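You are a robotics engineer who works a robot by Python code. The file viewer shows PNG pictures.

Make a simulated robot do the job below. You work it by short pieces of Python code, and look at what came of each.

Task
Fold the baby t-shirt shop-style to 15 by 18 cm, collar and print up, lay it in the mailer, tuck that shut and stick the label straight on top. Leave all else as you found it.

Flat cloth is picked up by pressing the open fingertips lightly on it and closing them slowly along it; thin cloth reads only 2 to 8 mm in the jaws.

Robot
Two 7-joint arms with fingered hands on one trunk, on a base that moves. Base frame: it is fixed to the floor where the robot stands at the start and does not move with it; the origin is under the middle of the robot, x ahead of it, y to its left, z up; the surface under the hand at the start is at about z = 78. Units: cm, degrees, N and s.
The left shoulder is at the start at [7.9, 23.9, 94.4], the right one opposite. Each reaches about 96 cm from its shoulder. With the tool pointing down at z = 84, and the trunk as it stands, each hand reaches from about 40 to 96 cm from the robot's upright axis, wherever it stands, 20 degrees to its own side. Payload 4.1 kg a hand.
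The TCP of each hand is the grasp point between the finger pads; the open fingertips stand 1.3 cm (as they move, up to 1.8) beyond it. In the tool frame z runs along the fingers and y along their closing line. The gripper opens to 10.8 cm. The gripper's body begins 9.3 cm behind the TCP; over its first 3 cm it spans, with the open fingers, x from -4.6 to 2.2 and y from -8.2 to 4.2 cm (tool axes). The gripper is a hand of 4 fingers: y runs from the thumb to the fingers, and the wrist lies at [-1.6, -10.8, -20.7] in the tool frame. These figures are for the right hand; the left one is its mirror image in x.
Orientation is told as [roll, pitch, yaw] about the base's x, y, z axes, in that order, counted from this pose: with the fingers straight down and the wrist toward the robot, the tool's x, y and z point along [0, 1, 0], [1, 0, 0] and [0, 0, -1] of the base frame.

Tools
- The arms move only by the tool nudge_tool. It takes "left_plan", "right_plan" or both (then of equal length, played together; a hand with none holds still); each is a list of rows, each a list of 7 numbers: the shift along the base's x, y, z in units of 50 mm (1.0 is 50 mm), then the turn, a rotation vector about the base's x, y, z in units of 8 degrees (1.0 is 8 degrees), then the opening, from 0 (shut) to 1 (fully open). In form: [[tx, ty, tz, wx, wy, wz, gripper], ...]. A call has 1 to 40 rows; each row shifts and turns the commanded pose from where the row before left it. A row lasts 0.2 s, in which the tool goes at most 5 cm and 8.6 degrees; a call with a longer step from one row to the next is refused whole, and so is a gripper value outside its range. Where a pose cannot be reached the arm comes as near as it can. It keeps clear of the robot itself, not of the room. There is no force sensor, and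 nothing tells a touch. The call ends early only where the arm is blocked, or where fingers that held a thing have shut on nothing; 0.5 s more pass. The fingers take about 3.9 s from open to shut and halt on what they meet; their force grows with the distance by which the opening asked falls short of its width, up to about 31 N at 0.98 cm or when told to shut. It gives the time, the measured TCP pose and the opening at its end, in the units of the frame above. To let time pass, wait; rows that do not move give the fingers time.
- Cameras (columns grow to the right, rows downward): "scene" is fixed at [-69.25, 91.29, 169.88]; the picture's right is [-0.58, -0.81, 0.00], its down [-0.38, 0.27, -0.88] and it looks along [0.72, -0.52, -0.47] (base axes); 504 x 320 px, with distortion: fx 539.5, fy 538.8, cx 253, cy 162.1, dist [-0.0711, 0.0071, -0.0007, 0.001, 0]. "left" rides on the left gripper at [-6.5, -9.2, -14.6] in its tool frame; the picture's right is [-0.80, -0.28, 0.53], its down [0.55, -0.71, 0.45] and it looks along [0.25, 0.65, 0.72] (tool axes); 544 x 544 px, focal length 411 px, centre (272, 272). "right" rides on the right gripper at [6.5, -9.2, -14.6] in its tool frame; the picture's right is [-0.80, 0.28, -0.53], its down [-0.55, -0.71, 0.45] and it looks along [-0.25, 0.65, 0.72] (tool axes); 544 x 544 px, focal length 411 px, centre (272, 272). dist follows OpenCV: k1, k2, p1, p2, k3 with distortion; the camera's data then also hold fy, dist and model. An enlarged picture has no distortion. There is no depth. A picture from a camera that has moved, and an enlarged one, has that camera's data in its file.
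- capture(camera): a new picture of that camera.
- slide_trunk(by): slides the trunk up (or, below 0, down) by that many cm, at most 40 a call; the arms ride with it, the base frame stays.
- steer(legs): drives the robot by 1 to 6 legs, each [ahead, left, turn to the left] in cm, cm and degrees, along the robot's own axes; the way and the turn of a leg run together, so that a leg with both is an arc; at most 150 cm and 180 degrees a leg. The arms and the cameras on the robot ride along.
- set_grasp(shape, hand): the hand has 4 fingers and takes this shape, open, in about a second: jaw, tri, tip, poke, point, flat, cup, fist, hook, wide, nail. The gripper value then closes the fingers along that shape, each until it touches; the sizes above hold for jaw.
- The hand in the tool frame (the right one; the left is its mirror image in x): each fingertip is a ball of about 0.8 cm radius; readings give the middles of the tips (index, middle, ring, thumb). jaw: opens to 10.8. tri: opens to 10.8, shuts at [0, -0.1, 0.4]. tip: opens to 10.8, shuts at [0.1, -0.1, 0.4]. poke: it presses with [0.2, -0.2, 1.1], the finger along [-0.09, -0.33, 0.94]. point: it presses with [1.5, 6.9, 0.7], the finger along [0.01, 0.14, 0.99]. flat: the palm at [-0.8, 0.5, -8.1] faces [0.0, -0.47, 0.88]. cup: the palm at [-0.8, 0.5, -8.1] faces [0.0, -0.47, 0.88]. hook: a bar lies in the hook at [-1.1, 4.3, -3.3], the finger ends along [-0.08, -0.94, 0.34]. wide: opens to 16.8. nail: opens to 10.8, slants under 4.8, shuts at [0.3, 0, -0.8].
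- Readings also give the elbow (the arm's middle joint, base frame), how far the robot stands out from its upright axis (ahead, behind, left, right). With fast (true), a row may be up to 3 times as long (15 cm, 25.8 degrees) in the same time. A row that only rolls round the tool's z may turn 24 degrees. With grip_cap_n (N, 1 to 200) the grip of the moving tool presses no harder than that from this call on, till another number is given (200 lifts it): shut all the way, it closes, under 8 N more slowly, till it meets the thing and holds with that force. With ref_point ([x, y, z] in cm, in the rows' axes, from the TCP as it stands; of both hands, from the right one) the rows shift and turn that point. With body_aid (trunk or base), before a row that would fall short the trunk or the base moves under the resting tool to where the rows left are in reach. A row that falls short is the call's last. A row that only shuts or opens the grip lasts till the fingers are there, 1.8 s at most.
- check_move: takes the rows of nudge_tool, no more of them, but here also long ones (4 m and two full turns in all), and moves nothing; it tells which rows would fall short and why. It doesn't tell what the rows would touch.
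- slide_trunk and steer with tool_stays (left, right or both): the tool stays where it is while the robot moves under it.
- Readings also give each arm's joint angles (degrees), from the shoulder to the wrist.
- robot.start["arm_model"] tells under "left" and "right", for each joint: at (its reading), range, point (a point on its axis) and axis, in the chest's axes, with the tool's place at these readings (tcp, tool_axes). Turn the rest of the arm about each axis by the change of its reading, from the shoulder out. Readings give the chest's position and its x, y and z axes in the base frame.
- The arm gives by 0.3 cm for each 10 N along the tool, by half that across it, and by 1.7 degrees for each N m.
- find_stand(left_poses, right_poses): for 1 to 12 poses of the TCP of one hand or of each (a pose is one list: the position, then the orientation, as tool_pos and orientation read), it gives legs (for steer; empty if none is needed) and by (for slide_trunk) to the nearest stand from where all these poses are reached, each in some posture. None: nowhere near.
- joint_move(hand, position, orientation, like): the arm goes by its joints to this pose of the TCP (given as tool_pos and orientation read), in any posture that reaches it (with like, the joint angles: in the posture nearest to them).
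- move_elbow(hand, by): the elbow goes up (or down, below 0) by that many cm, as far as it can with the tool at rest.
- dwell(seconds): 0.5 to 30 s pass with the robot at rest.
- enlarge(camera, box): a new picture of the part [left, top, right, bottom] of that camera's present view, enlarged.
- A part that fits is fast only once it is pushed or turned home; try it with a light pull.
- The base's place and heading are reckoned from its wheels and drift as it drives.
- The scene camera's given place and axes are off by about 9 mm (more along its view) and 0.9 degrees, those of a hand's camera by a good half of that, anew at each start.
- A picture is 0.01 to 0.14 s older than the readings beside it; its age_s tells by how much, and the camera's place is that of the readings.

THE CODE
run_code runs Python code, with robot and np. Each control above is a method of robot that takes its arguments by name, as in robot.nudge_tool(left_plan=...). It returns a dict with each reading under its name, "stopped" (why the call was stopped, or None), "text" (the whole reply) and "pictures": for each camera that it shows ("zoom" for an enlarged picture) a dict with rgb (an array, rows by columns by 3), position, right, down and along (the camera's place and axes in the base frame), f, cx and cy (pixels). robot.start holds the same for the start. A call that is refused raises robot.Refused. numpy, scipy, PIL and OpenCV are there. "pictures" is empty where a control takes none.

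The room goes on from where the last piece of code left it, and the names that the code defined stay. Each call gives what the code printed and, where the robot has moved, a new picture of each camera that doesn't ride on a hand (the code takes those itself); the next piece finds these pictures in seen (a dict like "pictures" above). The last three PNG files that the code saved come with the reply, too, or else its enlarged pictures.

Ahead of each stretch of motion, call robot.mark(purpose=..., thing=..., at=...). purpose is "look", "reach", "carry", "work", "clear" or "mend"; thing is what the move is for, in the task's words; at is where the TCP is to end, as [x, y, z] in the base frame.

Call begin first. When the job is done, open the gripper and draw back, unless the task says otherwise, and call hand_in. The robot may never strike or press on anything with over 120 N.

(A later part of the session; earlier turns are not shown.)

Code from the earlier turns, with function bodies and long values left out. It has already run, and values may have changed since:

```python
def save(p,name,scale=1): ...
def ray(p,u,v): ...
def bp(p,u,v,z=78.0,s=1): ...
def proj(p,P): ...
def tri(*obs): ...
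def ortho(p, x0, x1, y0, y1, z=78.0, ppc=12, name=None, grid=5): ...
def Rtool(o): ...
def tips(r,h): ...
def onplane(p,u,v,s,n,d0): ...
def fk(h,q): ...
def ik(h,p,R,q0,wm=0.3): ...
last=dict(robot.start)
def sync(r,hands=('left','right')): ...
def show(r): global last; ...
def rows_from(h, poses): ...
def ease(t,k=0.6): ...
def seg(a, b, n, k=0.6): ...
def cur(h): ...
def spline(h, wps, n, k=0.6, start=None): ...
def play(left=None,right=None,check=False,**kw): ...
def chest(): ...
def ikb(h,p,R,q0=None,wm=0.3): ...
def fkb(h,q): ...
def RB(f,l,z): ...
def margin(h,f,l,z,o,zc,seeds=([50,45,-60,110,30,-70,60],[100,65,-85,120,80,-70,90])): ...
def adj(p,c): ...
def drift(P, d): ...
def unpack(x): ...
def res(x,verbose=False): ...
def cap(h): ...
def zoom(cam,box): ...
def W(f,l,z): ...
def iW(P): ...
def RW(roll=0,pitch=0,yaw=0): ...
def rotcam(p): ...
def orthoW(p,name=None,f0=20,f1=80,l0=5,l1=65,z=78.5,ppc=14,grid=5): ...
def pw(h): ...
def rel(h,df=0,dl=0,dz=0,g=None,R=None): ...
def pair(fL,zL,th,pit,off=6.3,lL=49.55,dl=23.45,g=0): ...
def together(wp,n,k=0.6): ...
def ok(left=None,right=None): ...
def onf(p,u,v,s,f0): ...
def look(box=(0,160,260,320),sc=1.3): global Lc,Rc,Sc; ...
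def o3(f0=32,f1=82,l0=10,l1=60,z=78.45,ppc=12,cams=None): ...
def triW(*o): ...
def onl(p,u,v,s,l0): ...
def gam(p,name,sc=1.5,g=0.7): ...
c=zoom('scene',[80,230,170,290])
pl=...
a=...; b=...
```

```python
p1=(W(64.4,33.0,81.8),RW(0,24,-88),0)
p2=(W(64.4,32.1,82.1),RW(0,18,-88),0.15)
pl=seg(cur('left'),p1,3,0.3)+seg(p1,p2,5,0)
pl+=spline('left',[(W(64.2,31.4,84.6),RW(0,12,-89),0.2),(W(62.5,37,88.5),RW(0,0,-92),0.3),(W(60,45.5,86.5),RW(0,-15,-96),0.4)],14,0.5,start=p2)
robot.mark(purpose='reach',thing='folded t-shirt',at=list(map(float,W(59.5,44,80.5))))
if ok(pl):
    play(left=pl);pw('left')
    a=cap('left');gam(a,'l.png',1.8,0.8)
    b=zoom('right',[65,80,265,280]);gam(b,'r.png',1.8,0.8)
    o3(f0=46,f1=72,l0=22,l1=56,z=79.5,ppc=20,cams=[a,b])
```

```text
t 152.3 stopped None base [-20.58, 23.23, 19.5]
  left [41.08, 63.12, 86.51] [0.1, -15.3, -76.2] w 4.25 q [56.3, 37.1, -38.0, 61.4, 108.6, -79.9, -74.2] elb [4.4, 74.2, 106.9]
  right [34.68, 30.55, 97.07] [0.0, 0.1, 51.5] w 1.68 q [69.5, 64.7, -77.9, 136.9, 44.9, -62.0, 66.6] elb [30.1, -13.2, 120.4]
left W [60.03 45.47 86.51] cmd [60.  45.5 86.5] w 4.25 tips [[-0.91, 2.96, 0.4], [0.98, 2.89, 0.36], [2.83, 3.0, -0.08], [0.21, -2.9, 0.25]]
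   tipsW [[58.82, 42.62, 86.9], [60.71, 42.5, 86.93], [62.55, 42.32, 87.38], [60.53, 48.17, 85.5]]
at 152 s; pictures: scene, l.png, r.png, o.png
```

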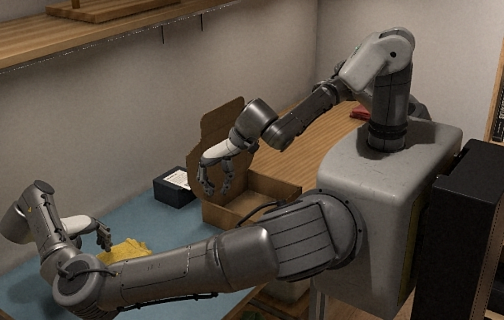

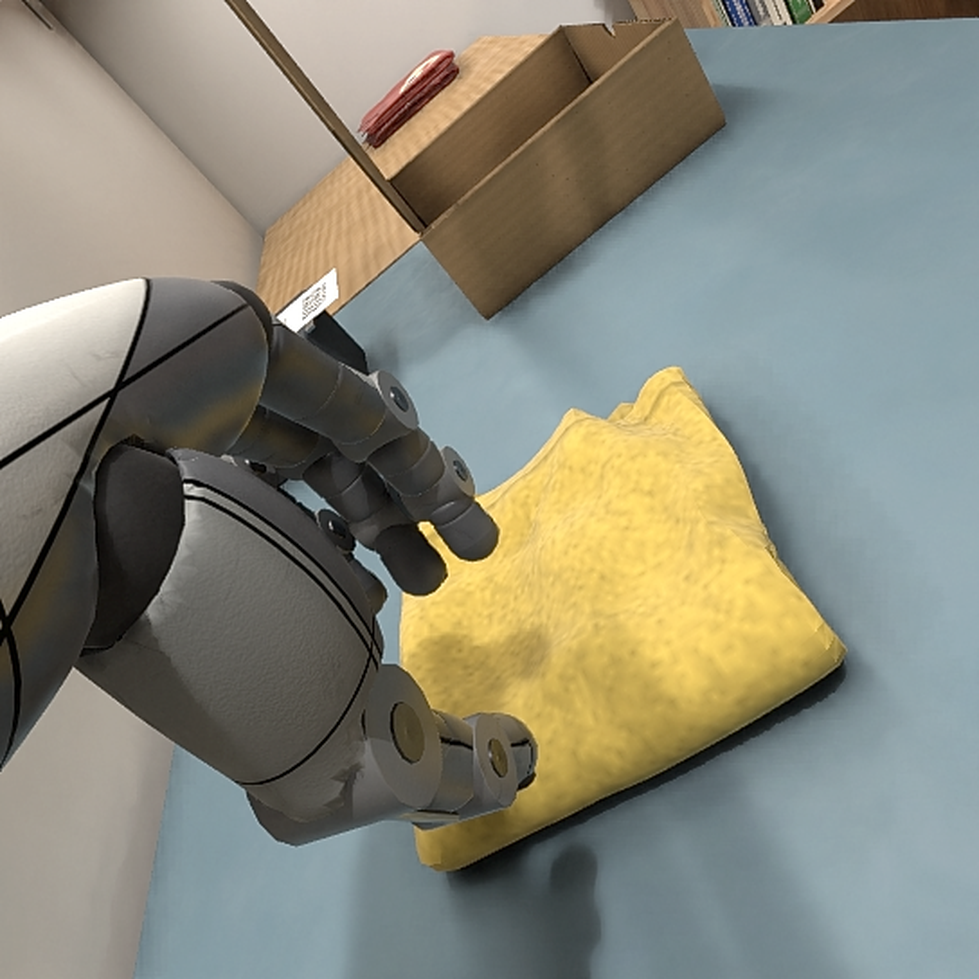

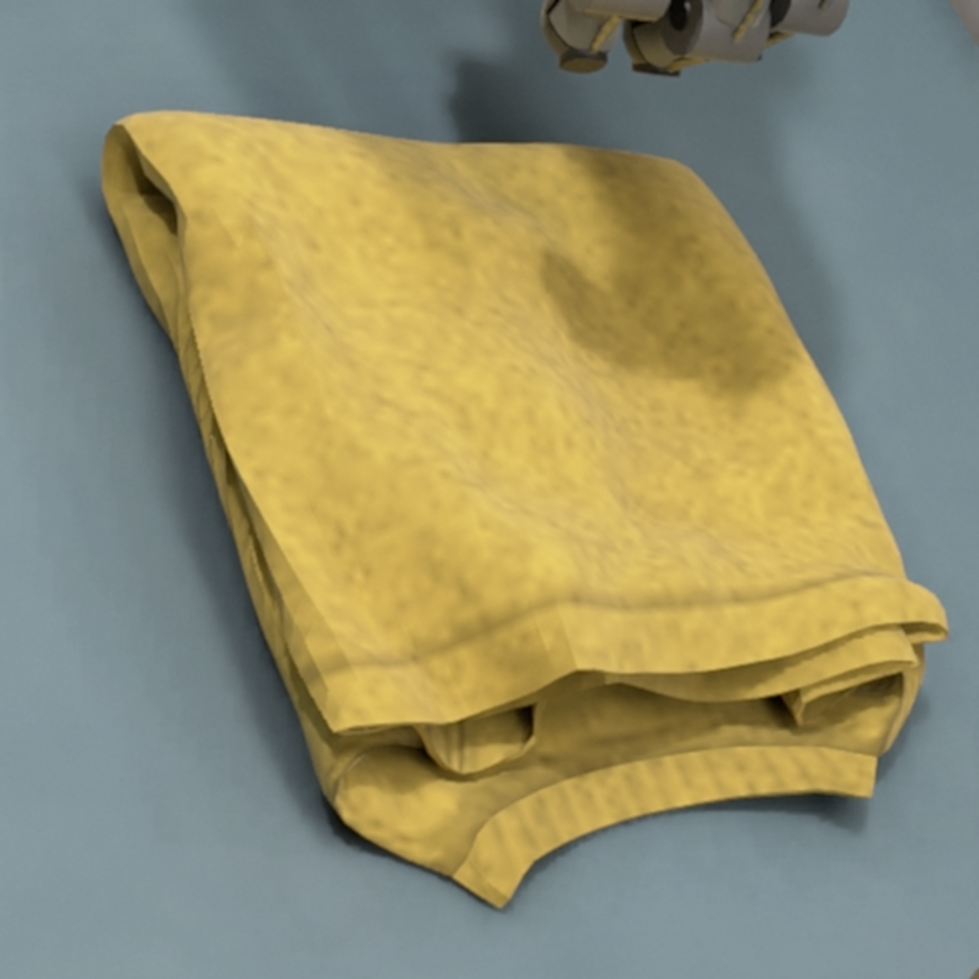

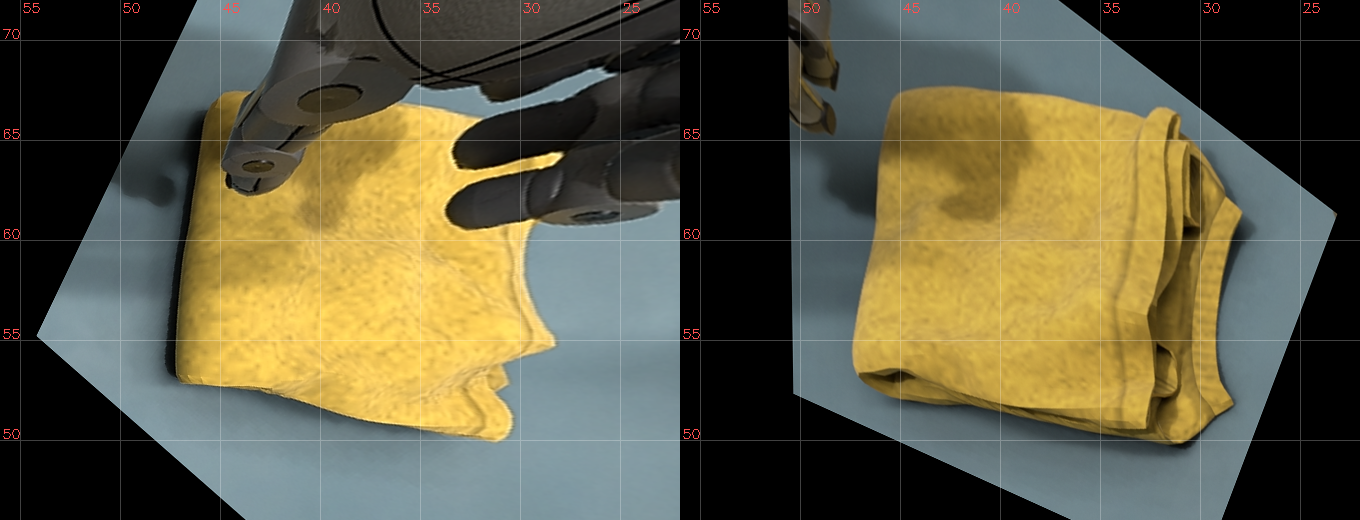

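```python
ax=np.array([np.sin(np.radians(7)),np.cos(np.radians(7))])  # from collar toward fold, in (f,l)
def FP(d,z): return W(59.9+ax[0]*d,46.4+ax[1]*d,z)
Rg=RW(0,-14,-97)
g0=(FP(-1.0,79.95),Rg,0.29)
pl=spline('left',[(FP(-0.4,82.5),Rg,0.31),(FP(-0.6,80.6),Rg,0.30),g0],9,0.5)
e=(FP(-1.9,80.2),RW(0,-14,-97),0.0)
pl+=seg(g0,e,10,0)+[e]*2
robot.mark(purpose='reach',thing='folded t-shirt',at=list(map(float,e[0])))
if ok(pl):
    play(left=pl,grip_cap_n=16);pw('left')
    a=cap('left');gam(a,'l.png',1.6,0.8)
    b=zoom('right',[65,80,265,280]);gam(b,'r.png',1.6,0.8)
    c=zoom('scene',[70,225,180,300]);gam(c,'z2.png',2.0,0.8)
```

```text
t 157.8 stopped None base [-20.58, 23.23, 19.5]
  left [41.07, 62.05, 80.29] [0.3, -14.2, -77.3] w 0.35 q [54.6, 32.0, -38.6, 54.5, 105.2, -78.9, -80.8] elb [5.4, 71.6, 104.5]
  right [34.69, 30.52, 97.07] [0.1, 0.1, 51.5] w 1.68 q [69.5, 64.7, -77.9, 136.9, 44.9, -62.0, 66.6] elb [30.1, -13.2, 120.4]
left W [59.66 44.47 80.29] cmd [59.67 44.51 80.2 ] w 0.35 tips [[-0.88, 0.98, 0.4], [0.94, 0.79, 0.28], [2.77, 0.57, 0.09], [-0.19, -0.44, 0.05]]
   tipsW [[58.66, 43.54, 80.14], [60.49, 43.53, 80.22], [62.34, 43.56, 80.36], [59.52, 44.9, 80.13]]
at 159 s; pictures: scene, l.png, r.png, z2.png
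```

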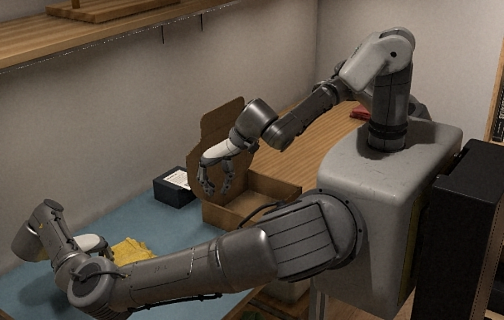

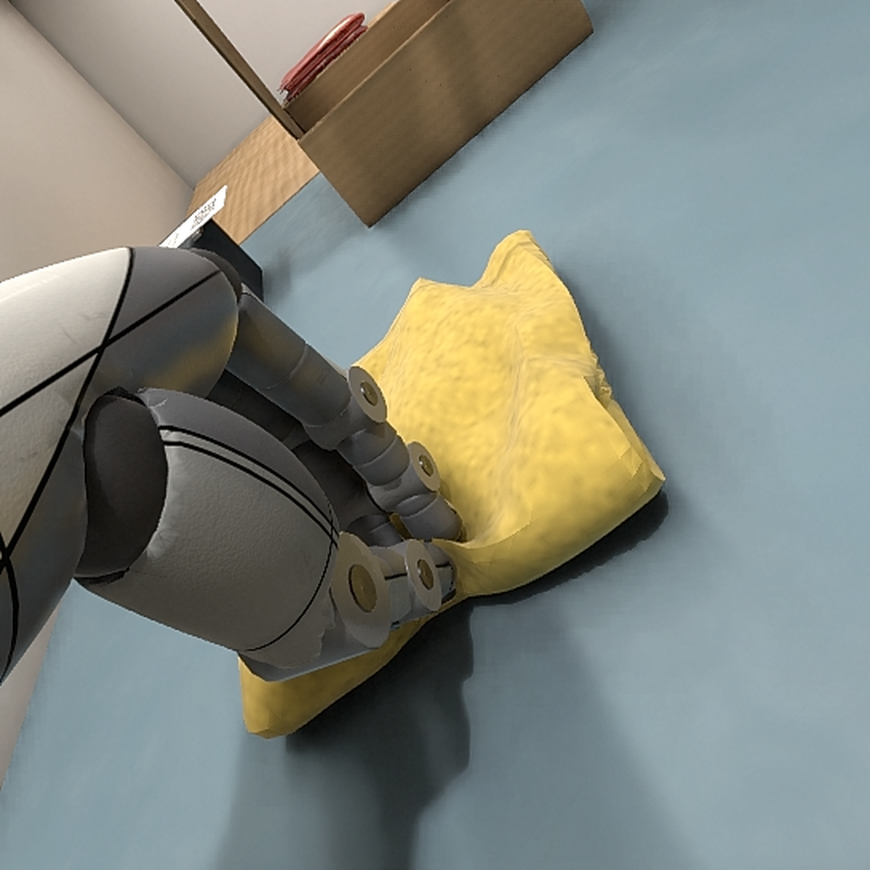

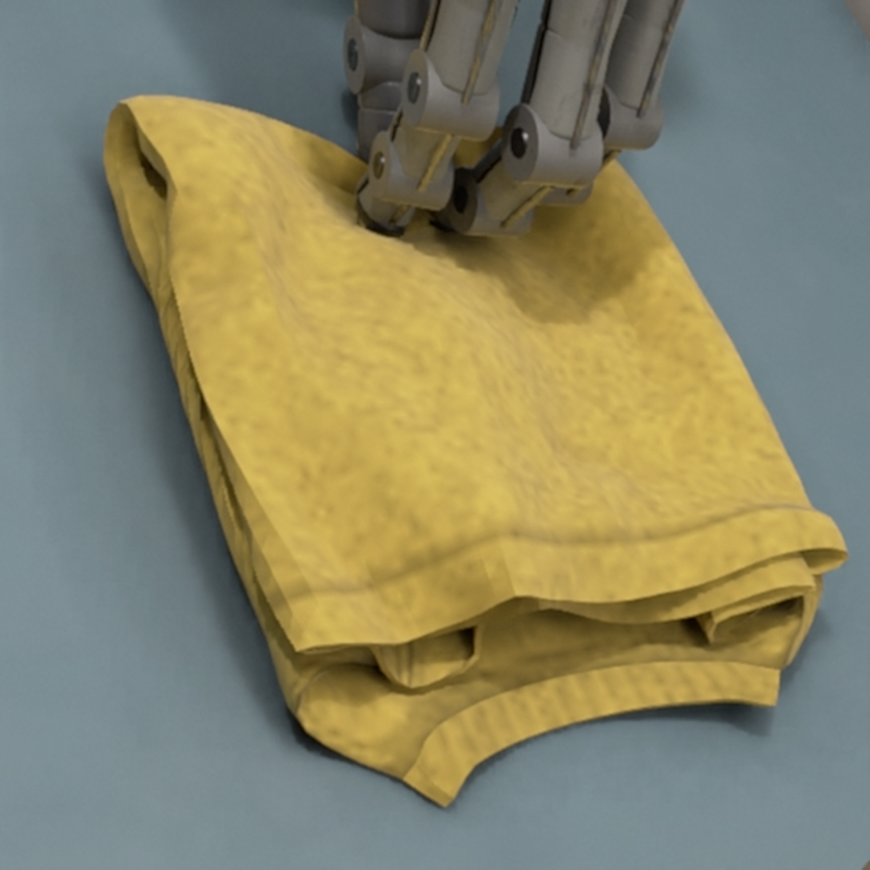

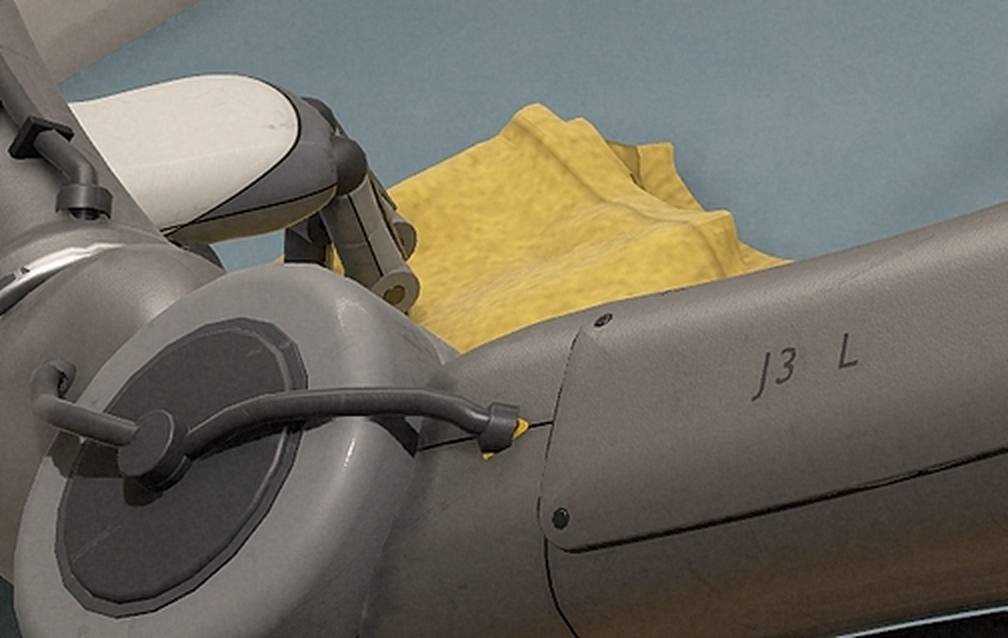

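```python
pl=spline('left',[(W(59.5,43.8,84),RW(0,-12,-97),0),(W(59,40.5,91),RW(0,-6,-97),0),(W(58.4,36.5,97.5),RW(0,0,-96),0)],16,0.5)
robot.mark(purpose='carry',thing='folded t-shirt',at=list(map(float,W(45.7,-8,82))))
if ok(pl):
    play(left=pl);pw('left')
    a=cap('left');gam(a,'l.png',1.4,0.8)
    b=cap('right');gam(b,'r.png',1.4,0.8)
    c=zoom('scene',[60,170,220,300]);gam(c,'z2.png',2.0,0.8)
```

```text
t 162.2 stopped None base [-20.58, 23.23, 19.5]
  left [42.62, 54.0, 97.56] [0.0, -0.3, -76.2] w 0.0 q [67.7, 37.3, -46.2, 80.2, 99.0, -79.6, -45.7] elb [8.1, 73.2, 113.2]
  right [34.7, 30.5, 97.06] [0.1, 0.1, 51.5] w 1.68 q [69.6, 64.7, -77.8, 137.0, 45.0, -62.1, 66.6] elb [30.1, -13.2, 120.4]
left W [58.39 36.37 97.56] cmd [58.4 36.5 97.5] w 0.0 tips [[-0.82, 0.89, 0.51], [0.9, 0.68, 0.47], [2.86, -0.02, -0.03], [-0.27, -0.35, 0.19]]
   tipsW [[57.48, 35.57, 97.05], [59.22, 35.6, 97.09], [61.24, 36.09, 97.59], [58.16, 36.75, 97.37]]
at 163 s; pictures: scene, l.png, r.png, z2.png
```

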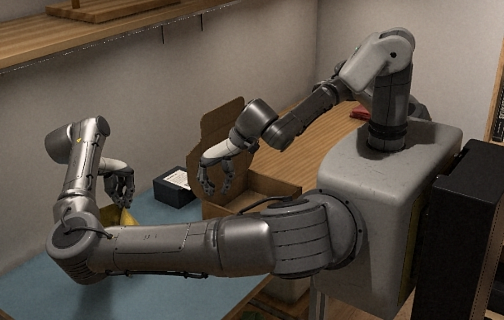

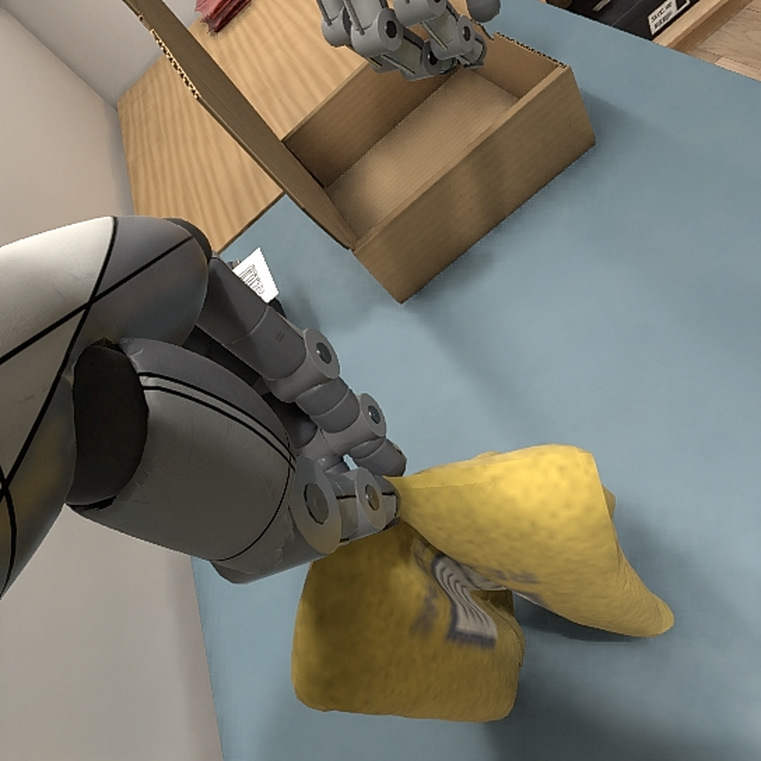

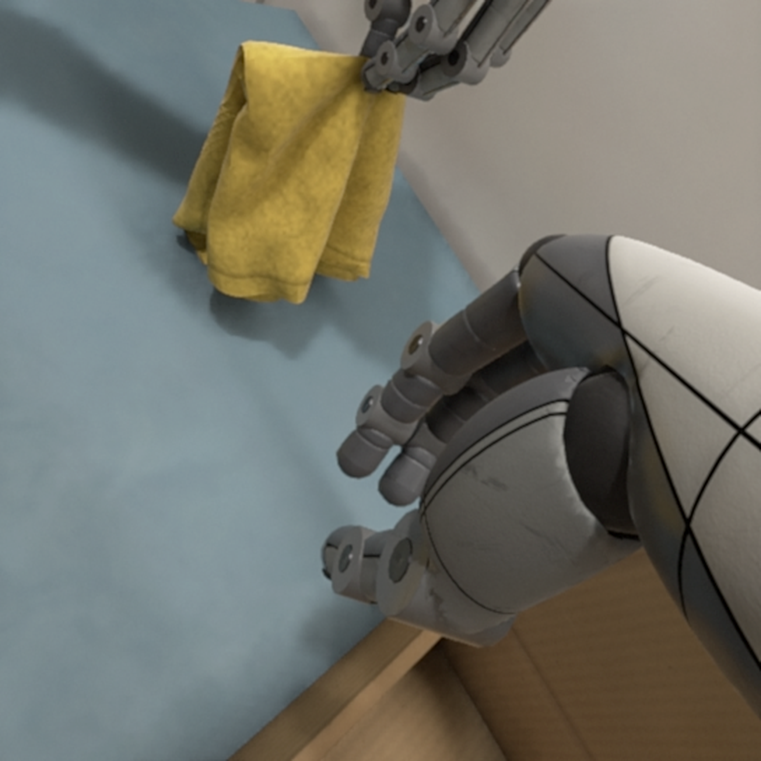

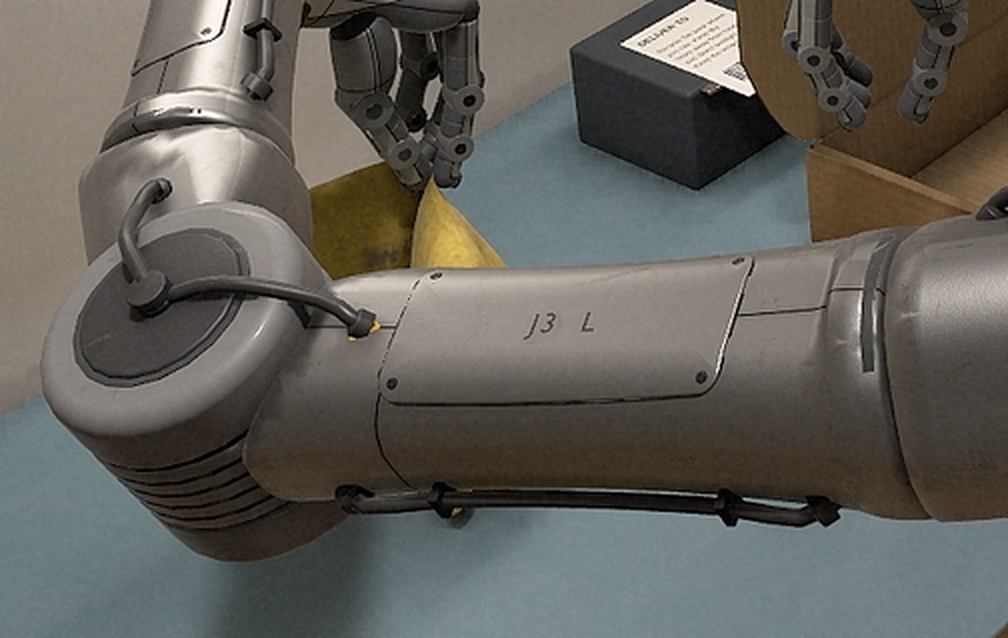

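```python
pl=spline('left',[(W(58.4,36.5,106.5),RW(0,0,-92),0)],7,0.8)
if ok(pl):
    play(left=pl)
    r=robot.steer(legs=[[-13,-9,0],[0,-23,0.3]]);show(r);sync(r)
    print('robot',iW([*last['robot x, y, heading'][:2],0]));pw('left');pw('right')
    a=cap('left');gam(a,'l.png',1.5,0.8)
    b=cap('right');gam(b,'r.png',1.5,0.8)
    c=zoom('scene',[130,90,330,260]);gam(c,'z2.png',2.0,0.8)
```

```text
t 165.3 stopped None base [-20.58, 23.23, 19.5]
  left [42.65, 54.02, 106.6] [0.1, 0.0, -72.5] w 0.0 q [74.2, 40.1, -44.3, 82.0, 101.8, -82.7, -37.4] elb [8.6, 73.8, 118.2]
  right [34.73, 30.56, 97.06] [0.1, 0.1, 51.5] w 1.68 q [69.5, 64.6, -77.9, 136.8, 44.9, -62.0, 66.6] elb [30.2, -13.2, 120.4]
t 168.7 stopped None base [-22.44, -11.0, 19.7]
  left [40.82, 20.15, 106.58] [0.1, 0.0, -72.1] w 0.0 q [74.2, 40.1, -44.3, 82.1, 101.8, -82.7, -37.4] elb [6.6, 39.7, 118.1]
  right [33.06, -3.35, 97.05] [0.1, 0.1, 51.9] w 1.68 q [69.5, 64.6, -77.9, 136.8, 44.8, -62.0, 66.6] elb [28.7, -47.1, 120.4]
robot [-24.84  -2.75   0.  ]
left W [ 45.23   5.13 106.58] cmd [ 45.23   5.13 106.58] w 0.0 tips [[-1.0, 0.71, 0.49], [0.92, 0.62, 0.51], [2.86, -0.02, -0.03], [-0.1, -0.3, 0.29]]
   tipsW [[44.21, 4.45, 106.09], [46.13, 4.48, 106.07], [48.09, 5.06, 106.61], [45.14, 5.43, 106.29]]
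right W [ 29.97 -14.35  97.05] cmd [ 29.97 -14.35  97.05] w 1.68 tips [[0.76, 1.65, 0.4], [-1.04, 1.71, 0.4], [-2.73, 1.6, 0.05], [-0.05, -1.58, 0.28]]
   tipsW [[30.96, -12.83, 96.65], [31.97, -14.32, 96.65], [32.78, -15.81, 96.99], [28.66, -15.23, 96.77]]
at 170 s; pictures: scene, l.png, r.png, z2.png
```

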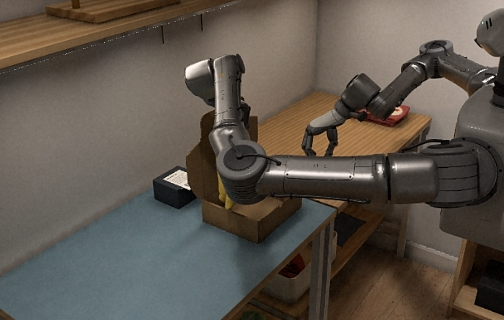

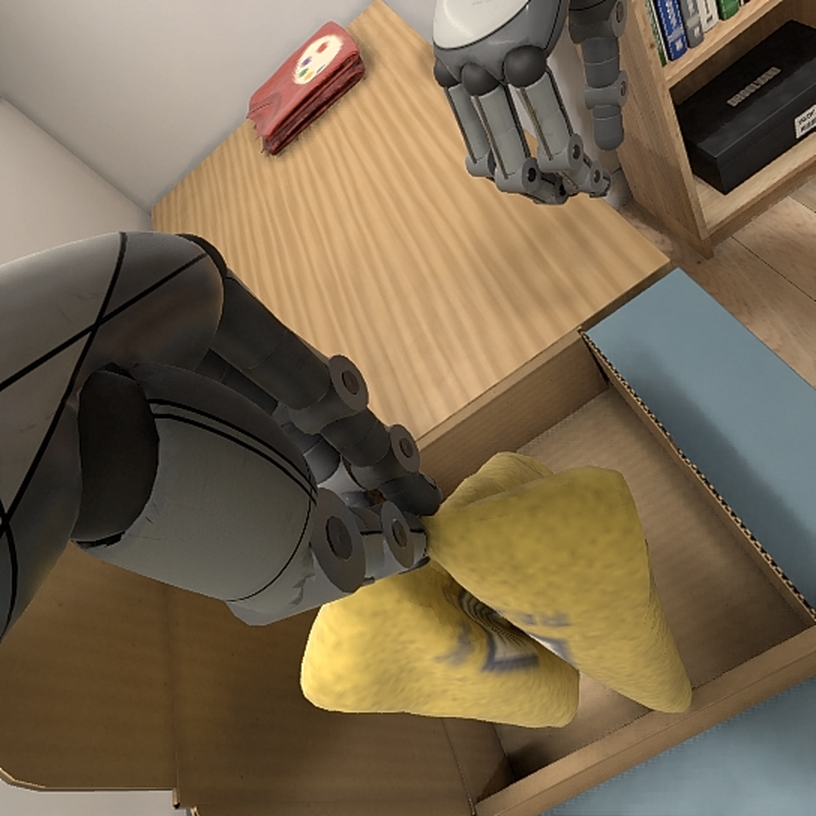

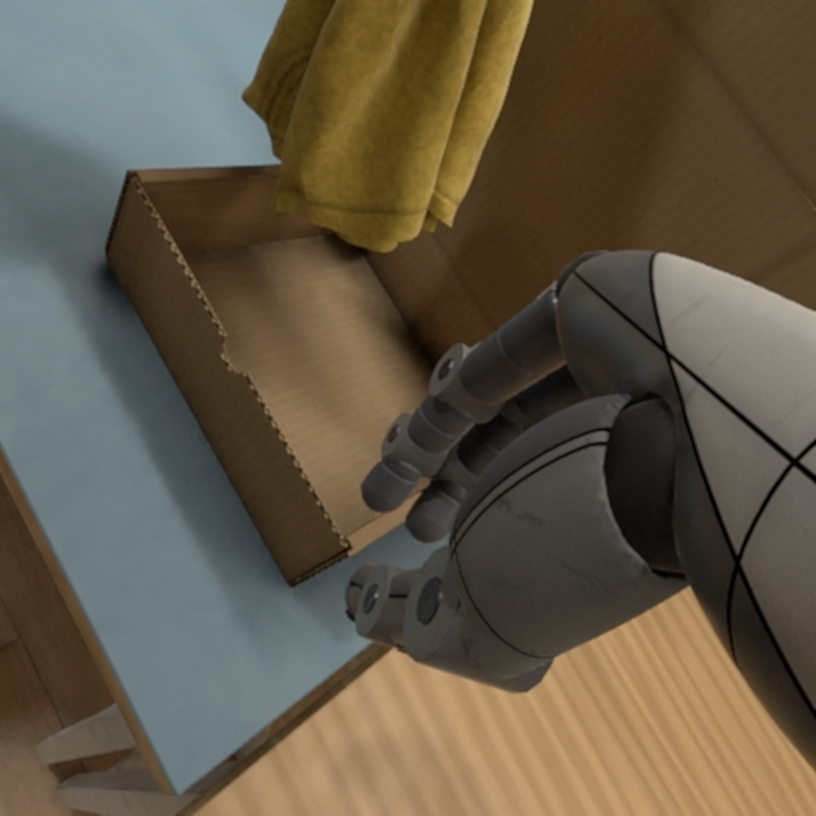

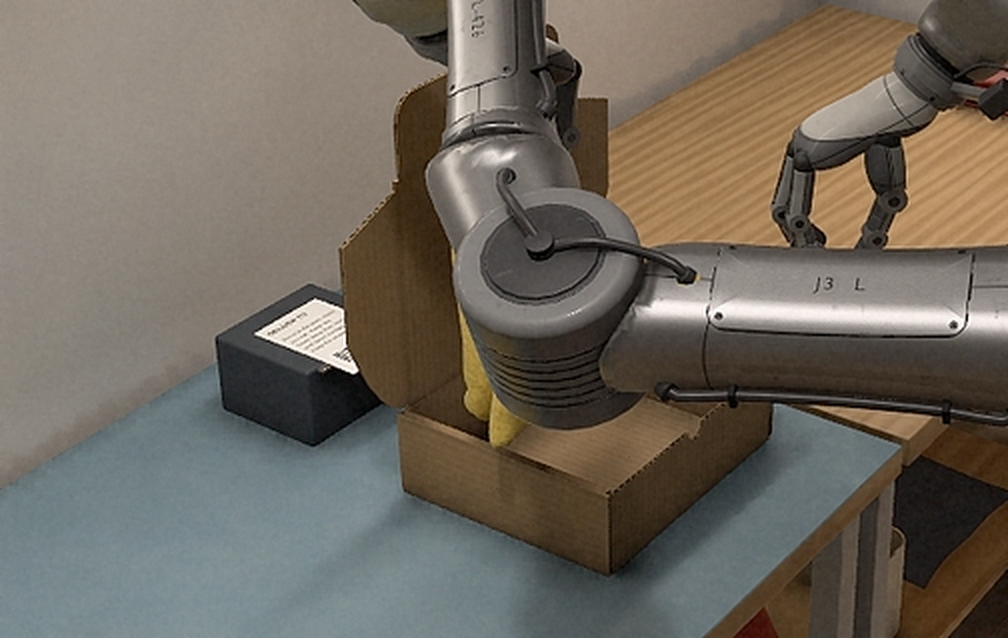

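```python
print('fr top',triW((a,583,331,1.5),(b,349,550,1.5)))
for n,p,uv,z in (('fl bot',b,(105,254),78.15),('fr bot',b,(293,586),78.15),('fl top',b,(131,172),85.3),('fr top',b,(349,550),85.3),('fr top L',a,(583,331),85.3),('fr floor',a,(609,388),78.4),('bl top',a,(472,803),85.3),('bl floor',a,(514,778),78.4),('left wall in',a,(815,625),85.3),('left wall out',a,(815,648),85.3),('r wall in',a,(420,447),85.3),('notch',b,(232,365),84.5)):
    print(n,iW(bp(p,*uv,z,1.5)))
print('scene',[iW(bp(c,*uv,z,2)).round(2) for uv,z in(((610,574),78.15),((404,491),78.15),((770,432),78.15))])
print('near shoulder',triW((a,685,708,1.5),(b,245,97,1.5)),triW((a,685,708,1.5),(c,505,447,2)))
print('far shoulder',triW((a,572,722,1.5),(c,482,420,2)))
print('hem mid',triW((a,505,455,1.5),(b,390,250,1.5)))
A_,B_=a,b
```

```text
fr top (array([ 35.51, -13.86,  85.39]), [0.18, 0.18])
fl bot [35.55  9.59 78.15]
fr bot [ 35.74 -14.14  78.15]
fl top [35.7   9.65 85.3 ]
fr top [ 35.74 -13.97  85.3 ]
fr top L [ 35.39 -13.76  85.3 ]
fr floor [ 36.01 -13.06  78.4 ]
bl top [55.85  8.75 85.3 ]
bl floor [55.75  7.43 78.4 ]
left wall in [35.85  8.94 85.3 ]
left wall out [36.5   9.76 85.3 ]
r wall in [ 50.12 -13.71  85.3 ]
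notch [35.67 -2.49 84.5 ]
scene [array([35.58,  8.75, 78.15]), array([55.76,  9.11, 78.15]), array([ 35.9 , -15.37,  78.15])]
near shoulder (array([42.23, 10.43, 89.8 ]), [0.47, 0.47]) (array([43.38, 10.21, 87.57]), [0.64, 0.64])
far shoulder (array([48.21,  7.97, 87.06]), [0.02, 0.02])
hem mid (array([42.66, -2.75, 93.11]), [0.99, 0.99])
at 170 s; pictures: none, as the robot has not moved
```

```python
P0=np.array(last['left_tool_pos'])
def onsphere(p,u,v,s,c0,rad):
    o,d=ray(p,(u+.5)/s-.5,(v+.5)/s-.5);bq=d@(o-c0);D=bq*bq-((o-c0)@(o-c0)-rad*rad)
    if D<0:return ('miss',iW(o-bq*d))
    return [iW(o+d*t).round(1) for t in(-bq-D**.5,-bq+D**.5)]
print('near corner',onsphere(a,625,472,1.5,P0,7.2));print('far corner',onsphere(a,308,695,1.5,P0,7.4))
print('near sh',onsphere(a,688,705,1.5,P0,18.3));print('far sh',onsphere(a,575,715,1.5,P0,18.3));print('hem',onsphere(a,505,455,1.5,P0,15))
for uv in ((245,97),(272,207),(385,252),(452,222)):print(uv,onsphere(b,*uv,1.5,P0,17))
z=zoom('right',[150,0,370,190]);gam(z,'r.png',1.6,0.7)
```

```text
near corner [array([ 38.7,   8.1, 107.5]), array([ 38.8,   6.2, 103.6])]
far corner [array([ 45.7,  10.5, 111.6]), array([ 51.7,   6.8, 103.4])]
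near sh [array([ 38.8,  14.9, 120.7]), array([42.5, 10. , 89.2])]
far sh [array([ 38.9,  14.9, 120.7]), array([47.5,  8.1, 88.7])]
hem [array([ 39.3,  12.8, 118. ]), array([43.2, -3. , 94.1])]
(245, 97) [array([ 30.6,  -1.2, 100.7]), array([40.8,  9.5, 90.8])]
(272, 207) [array([33.8, -1.2, 95.7]), array([37. ,  1.4, 92.2])]
(385, 252) [array([34.9, -5.6, 98.4]), array([43.6, -1.3, 90.9])]
(452, 222) [array([ 34.3,  -7. , 101.8]), array([50.1, -0.3, 91.2])]
at 172 s; pictures: r.png
```

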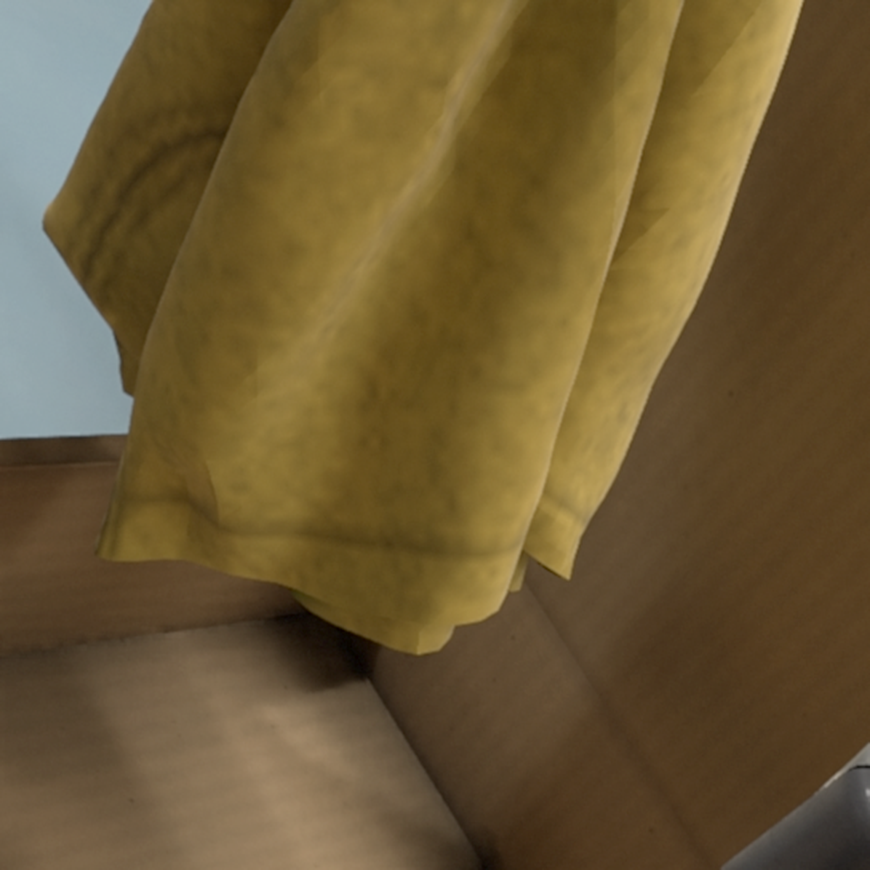

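```python
pl=spline('left',[(W(45.7,13.5,105.5),RW(0,0,-92),0),(W(45.8,17,100.5),RW(0,4,-92),0),(W(45.8,14,97.6),RW(0,8,-92),0),(W(45.8,8,94),RW(0,12,-92),0),(W(45.8,2.5,90.5),RW(0,12,-92),0)],26,0.5)
if ok(pl):
    play(left=pl);pw('left')
    a=cap('left');gam(a,'l.png',1.4,0.8)
    b=cap('right');gam(b,'r.png',1.4,0.8)
    c=zoom('scene',[150,130,310,260]);gam(c,'z2.png',2.0,0.8)
```

```text
t 179.7 stopped None base [-22.44, -11.0, 19.7]
  left [42.28, 17.77, 90.47] [0.1, 12.1, -72.1] w 0.0 q [68.5, 30.2, -55.7, 76.7, 86.7, -77.5, -38.5] elb [8.8, 35.1, 111.7]
  right [33.07, -3.37, 97.04] [0.1, 0.1, 51.9] w 1.68 q [69.4, 64.5, -77.9, 136.8, 44.7, -62.0, 66.6] elb [28.7, -47.1, 120.4]
left W [45.8   2.4  90.47] cmd [45.8  2.5 90.5] w 0.0 tips [[-1.0, 0.71, 0.49], [0.92, 0.62, 0.51], [2.86, -0.02, -0.03], [-0.1, -0.3, 0.29]]
   tipsW [[44.78, 1.84, 89.84], [46.7, 1.87, 89.84], [48.66, 2.32, 90.51], [45.71, 2.75, 90.25]]
at 180 s; pictures: scene, l.png, r.png, z2.png
```

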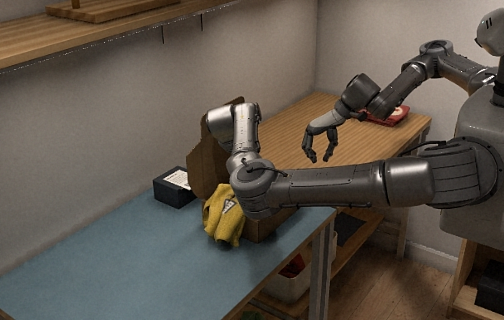

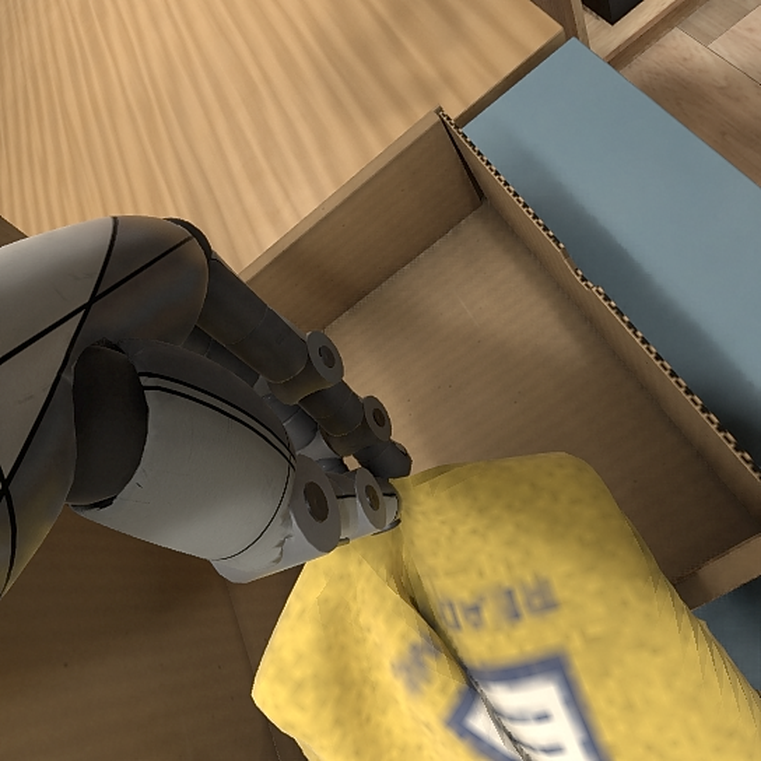

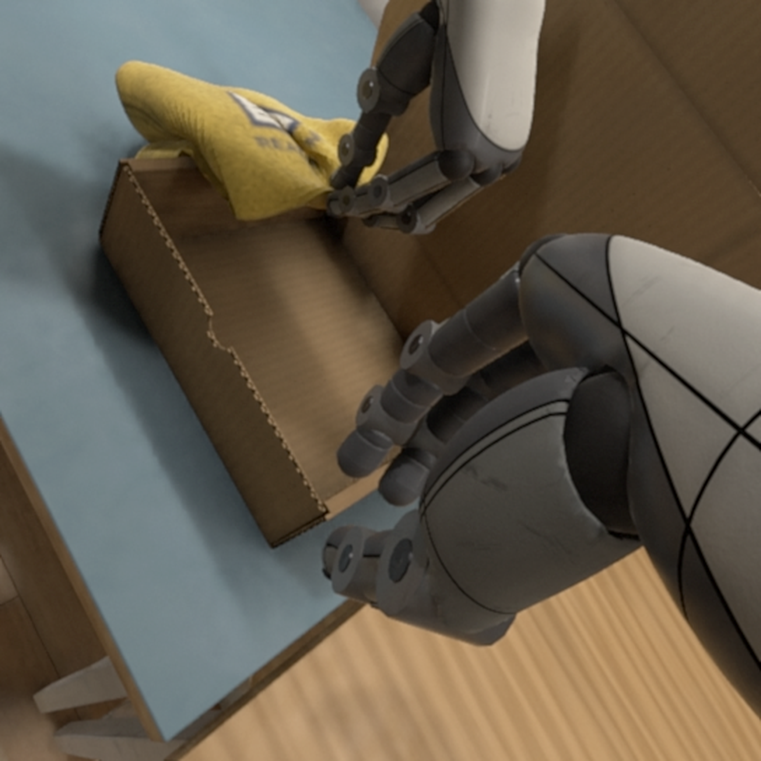

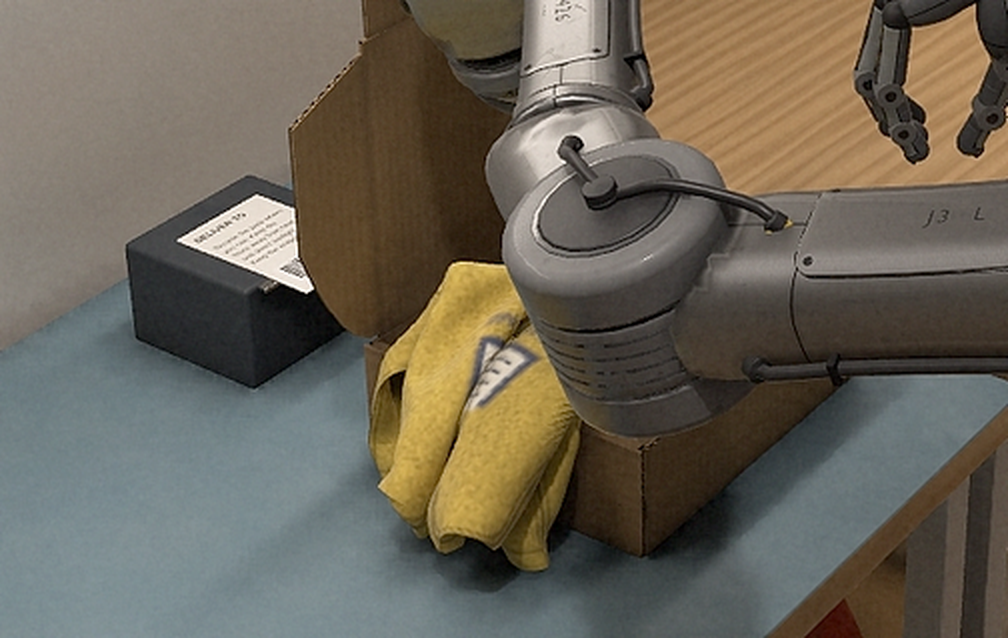

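```python
pl=spline('left',[(W(45.8,-3.5,88),RW(0,4,-92),0),(W(45.8,-8,86),RW(0,-8,-92),0),(W(45.8,-10.2,84.2),RW(0,-16,-92),0)],16,0.5)
if ok(pl):
    play(left=pl);pw('left')
    a=cap('left');gam(a,'l.png',1.4,0.8)
    b=cap('right');gam(b,'r.png',1.4,0.8)
    c=zoom('scene',[170,150,310,260]);gam(c,'z2.png',2.0,0.8)
```

```text
t 184.7 stopped None base [-22.44, -11.0, 19.7]
  left [46.55, 5.94, 84.2] [0.1, -15.7, -72.4] w 0.0 q [59.6, 17.3, -44.9, 62.9, 94.5, -62.5, -56.6] elb [9.1, 28.6, 104.0]
  right [33.06, -3.39, 97.06] [0.1, 0.1, 51.9] w 1.68 q [69.4, 64.5, -77.9, 136.8, 44.7, -62.0, 66.6] elb [28.7, -47.1, 120.4]
left W [ 45.81 -10.18  84.2 ] cmd [ 45.8 -10.2  84.2] w 0.0 tips [[-1.0, 0.71, 0.49], [0.92, 0.62, 0.51], [2.86, -0.02, -0.03], [-0.1, -0.3, 0.29]]
   tipsW [[44.78, -10.96, 83.92], [46.7, -10.95, 83.88], [48.67, -10.26, 84.23], [45.72, -9.97, 83.84]]
at 185 s; pictures: scene, l.png, r.png, z2.png
```

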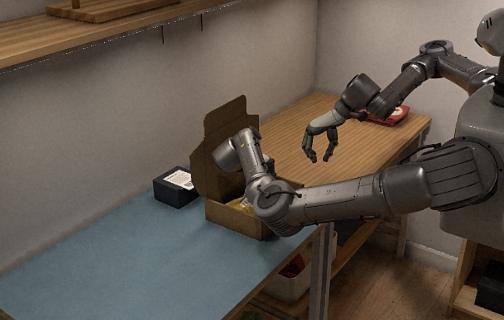

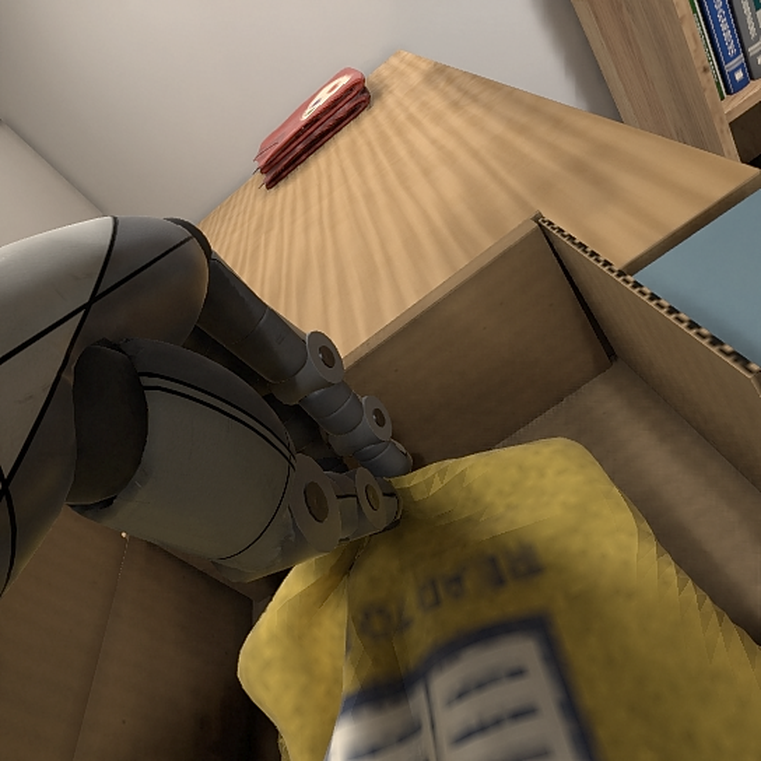

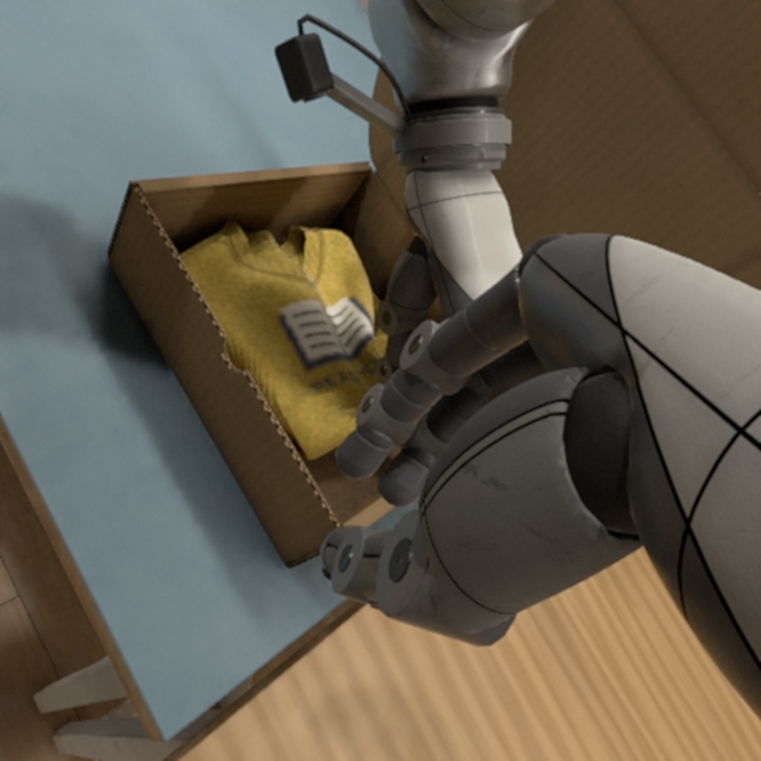

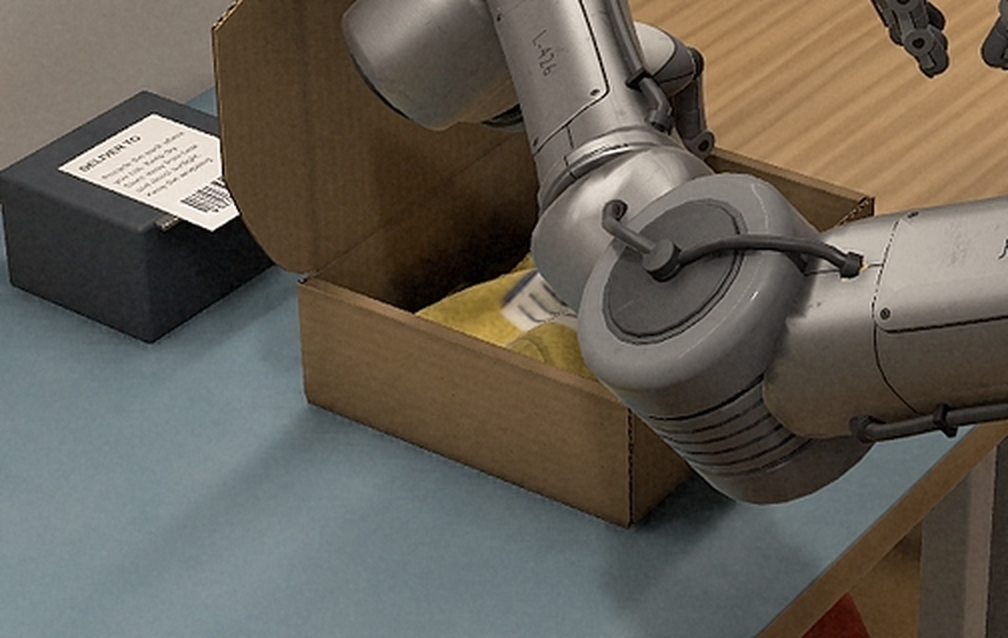

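```python
for n,p,uv,z in (('fl bot',b,(109,257),78.15),('fr bot',b,(288,567),78.15),('fl top',b,(132,181),85.3),('fr top',b,(341,524),85.3),('fr top L',a,(536,213),85.3),('bl top',b,(368,162),85.3),('collar n',b,(232,223),80),('collar f',b,(300,228),80.5),('far sh',b,(340,232),80.5)):
    print(n,iW(bp(p,*uv,z,1.4)))
print('fold near',triW((a,575,440,1.4),(b,308,461,1.4)))
z=zoom('right',[100,130,310,340]);gam(z,'r.png',1.8,0.7)
```

```text
fl bot [35.55  7.91 78.15]
fr bot [ 35.93 -15.71  78.15]
fl top [35.58  8.12 85.3 ]
fr top [ 36.23 -14.93  85.3 ]
fr top L [ 35.91 -16.45  85.3 ]
bl top [55.89  8.39 85.3 ]
collar n [44.59  7.98 80.  ]
collar f [49.95  6.32 80.5 ]
far sh [53.76  5.33 80.5 ]
fold near (array([ 39.52, -10.67,  80.53]), [0.0, 0.0])
at 185 s; pictures: r.png
```

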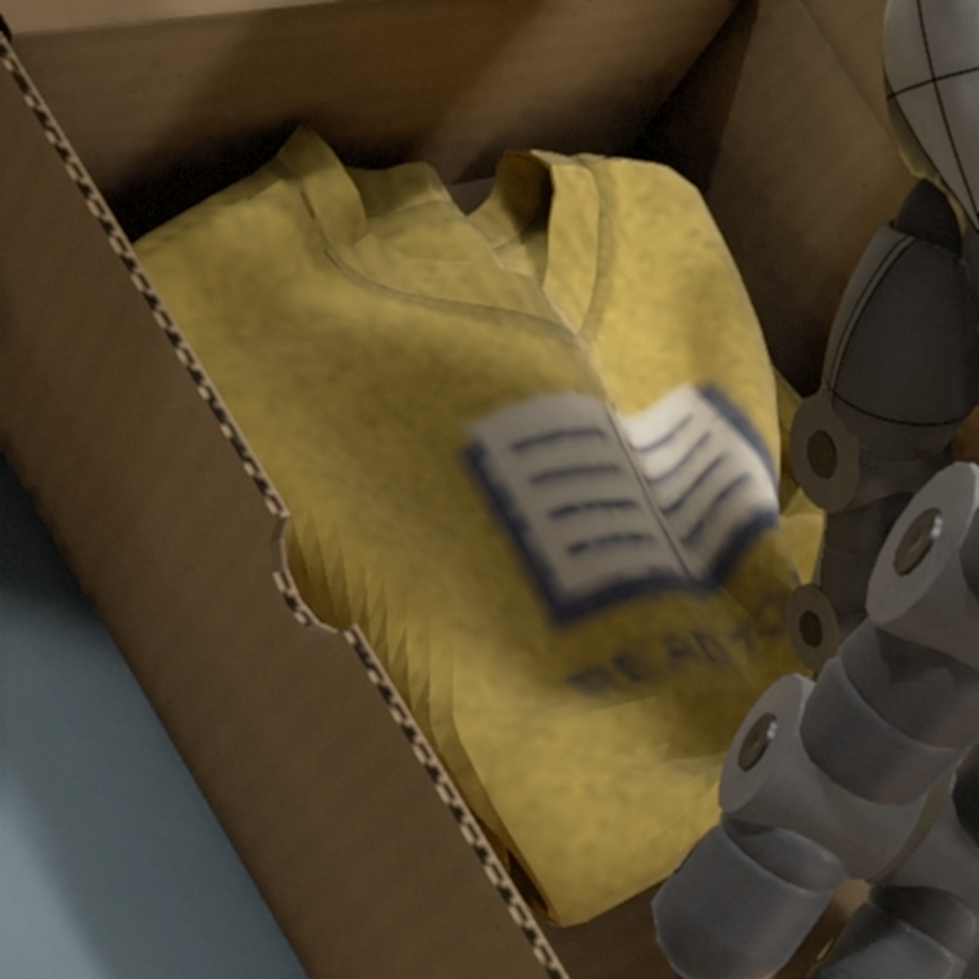

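```python
p1=(W(45.9,-11.6,81.8),RW(0,-22,-92),0)
p2=(W(45.9,-11.5,81.9),RW(0,-22,-92),0.13)
pl=spline('left',[p1],5,0.5)+seg(p1,p2,5,0)
pl+=spline('left',[(W(45.9,-11.3,86),RW(0,-20,-90),0.13),(W(45,-7,92),RW(0,-5,-60),0.2),(W(44,0,94),RW(0,8,-20),0.3)],16,0.5,start=p2)
robot.mark(purpose='carry',thing='folded t-shirt',at=list(map(float,p1[0])))
if ok(pl):
    play(left=pl);pw('left')
    a=cap('left');gam(a,'l.png',1.6,0.7)
    b=zoom('right',[60,100,330,420]);gam(b,'r.png',1.6,0.7)
    c=zoom('scene',[170,150,310,260]);gam(c,'z2.png',2.0,0.8)
```

```text
t 190.8 stopped None base [-22.44, -11.0, 19.7]
  left [41.34, 14.95, 93.96] [0.0, 7.9, -0.2] w 3.24 q [60.9, 30.4, -53.6, 99.5, 46.1, -85.0, 49.8] elb [6.3, 35.9, 107.0]
  right [33.06, -3.37, 97.07] [0.1, 0.1, 51.9] w 1.68 q [69.6, 64.6, -77.9, 136.8, 44.9, -62.0, 66.5] elb [28.8, -47.1, 120.4]
left W [43.96  0.06 93.96] cmd [44. -0. 94.] w 3.24 tips [[-0.91, 2.31, 0.44], [0.99, 2.41, 0.34], [2.77, 2.37, 0.01], [0.19, -2.46, 0.3]]
   tipsW [[45.74, -1.55, 93.21], [46.5, 0.19, 93.29], [47.11, 1.86, 93.62], [41.7, 1.09, 94.0]]
at 191 s; pictures: scene, l.png, r.png, z2.png
```

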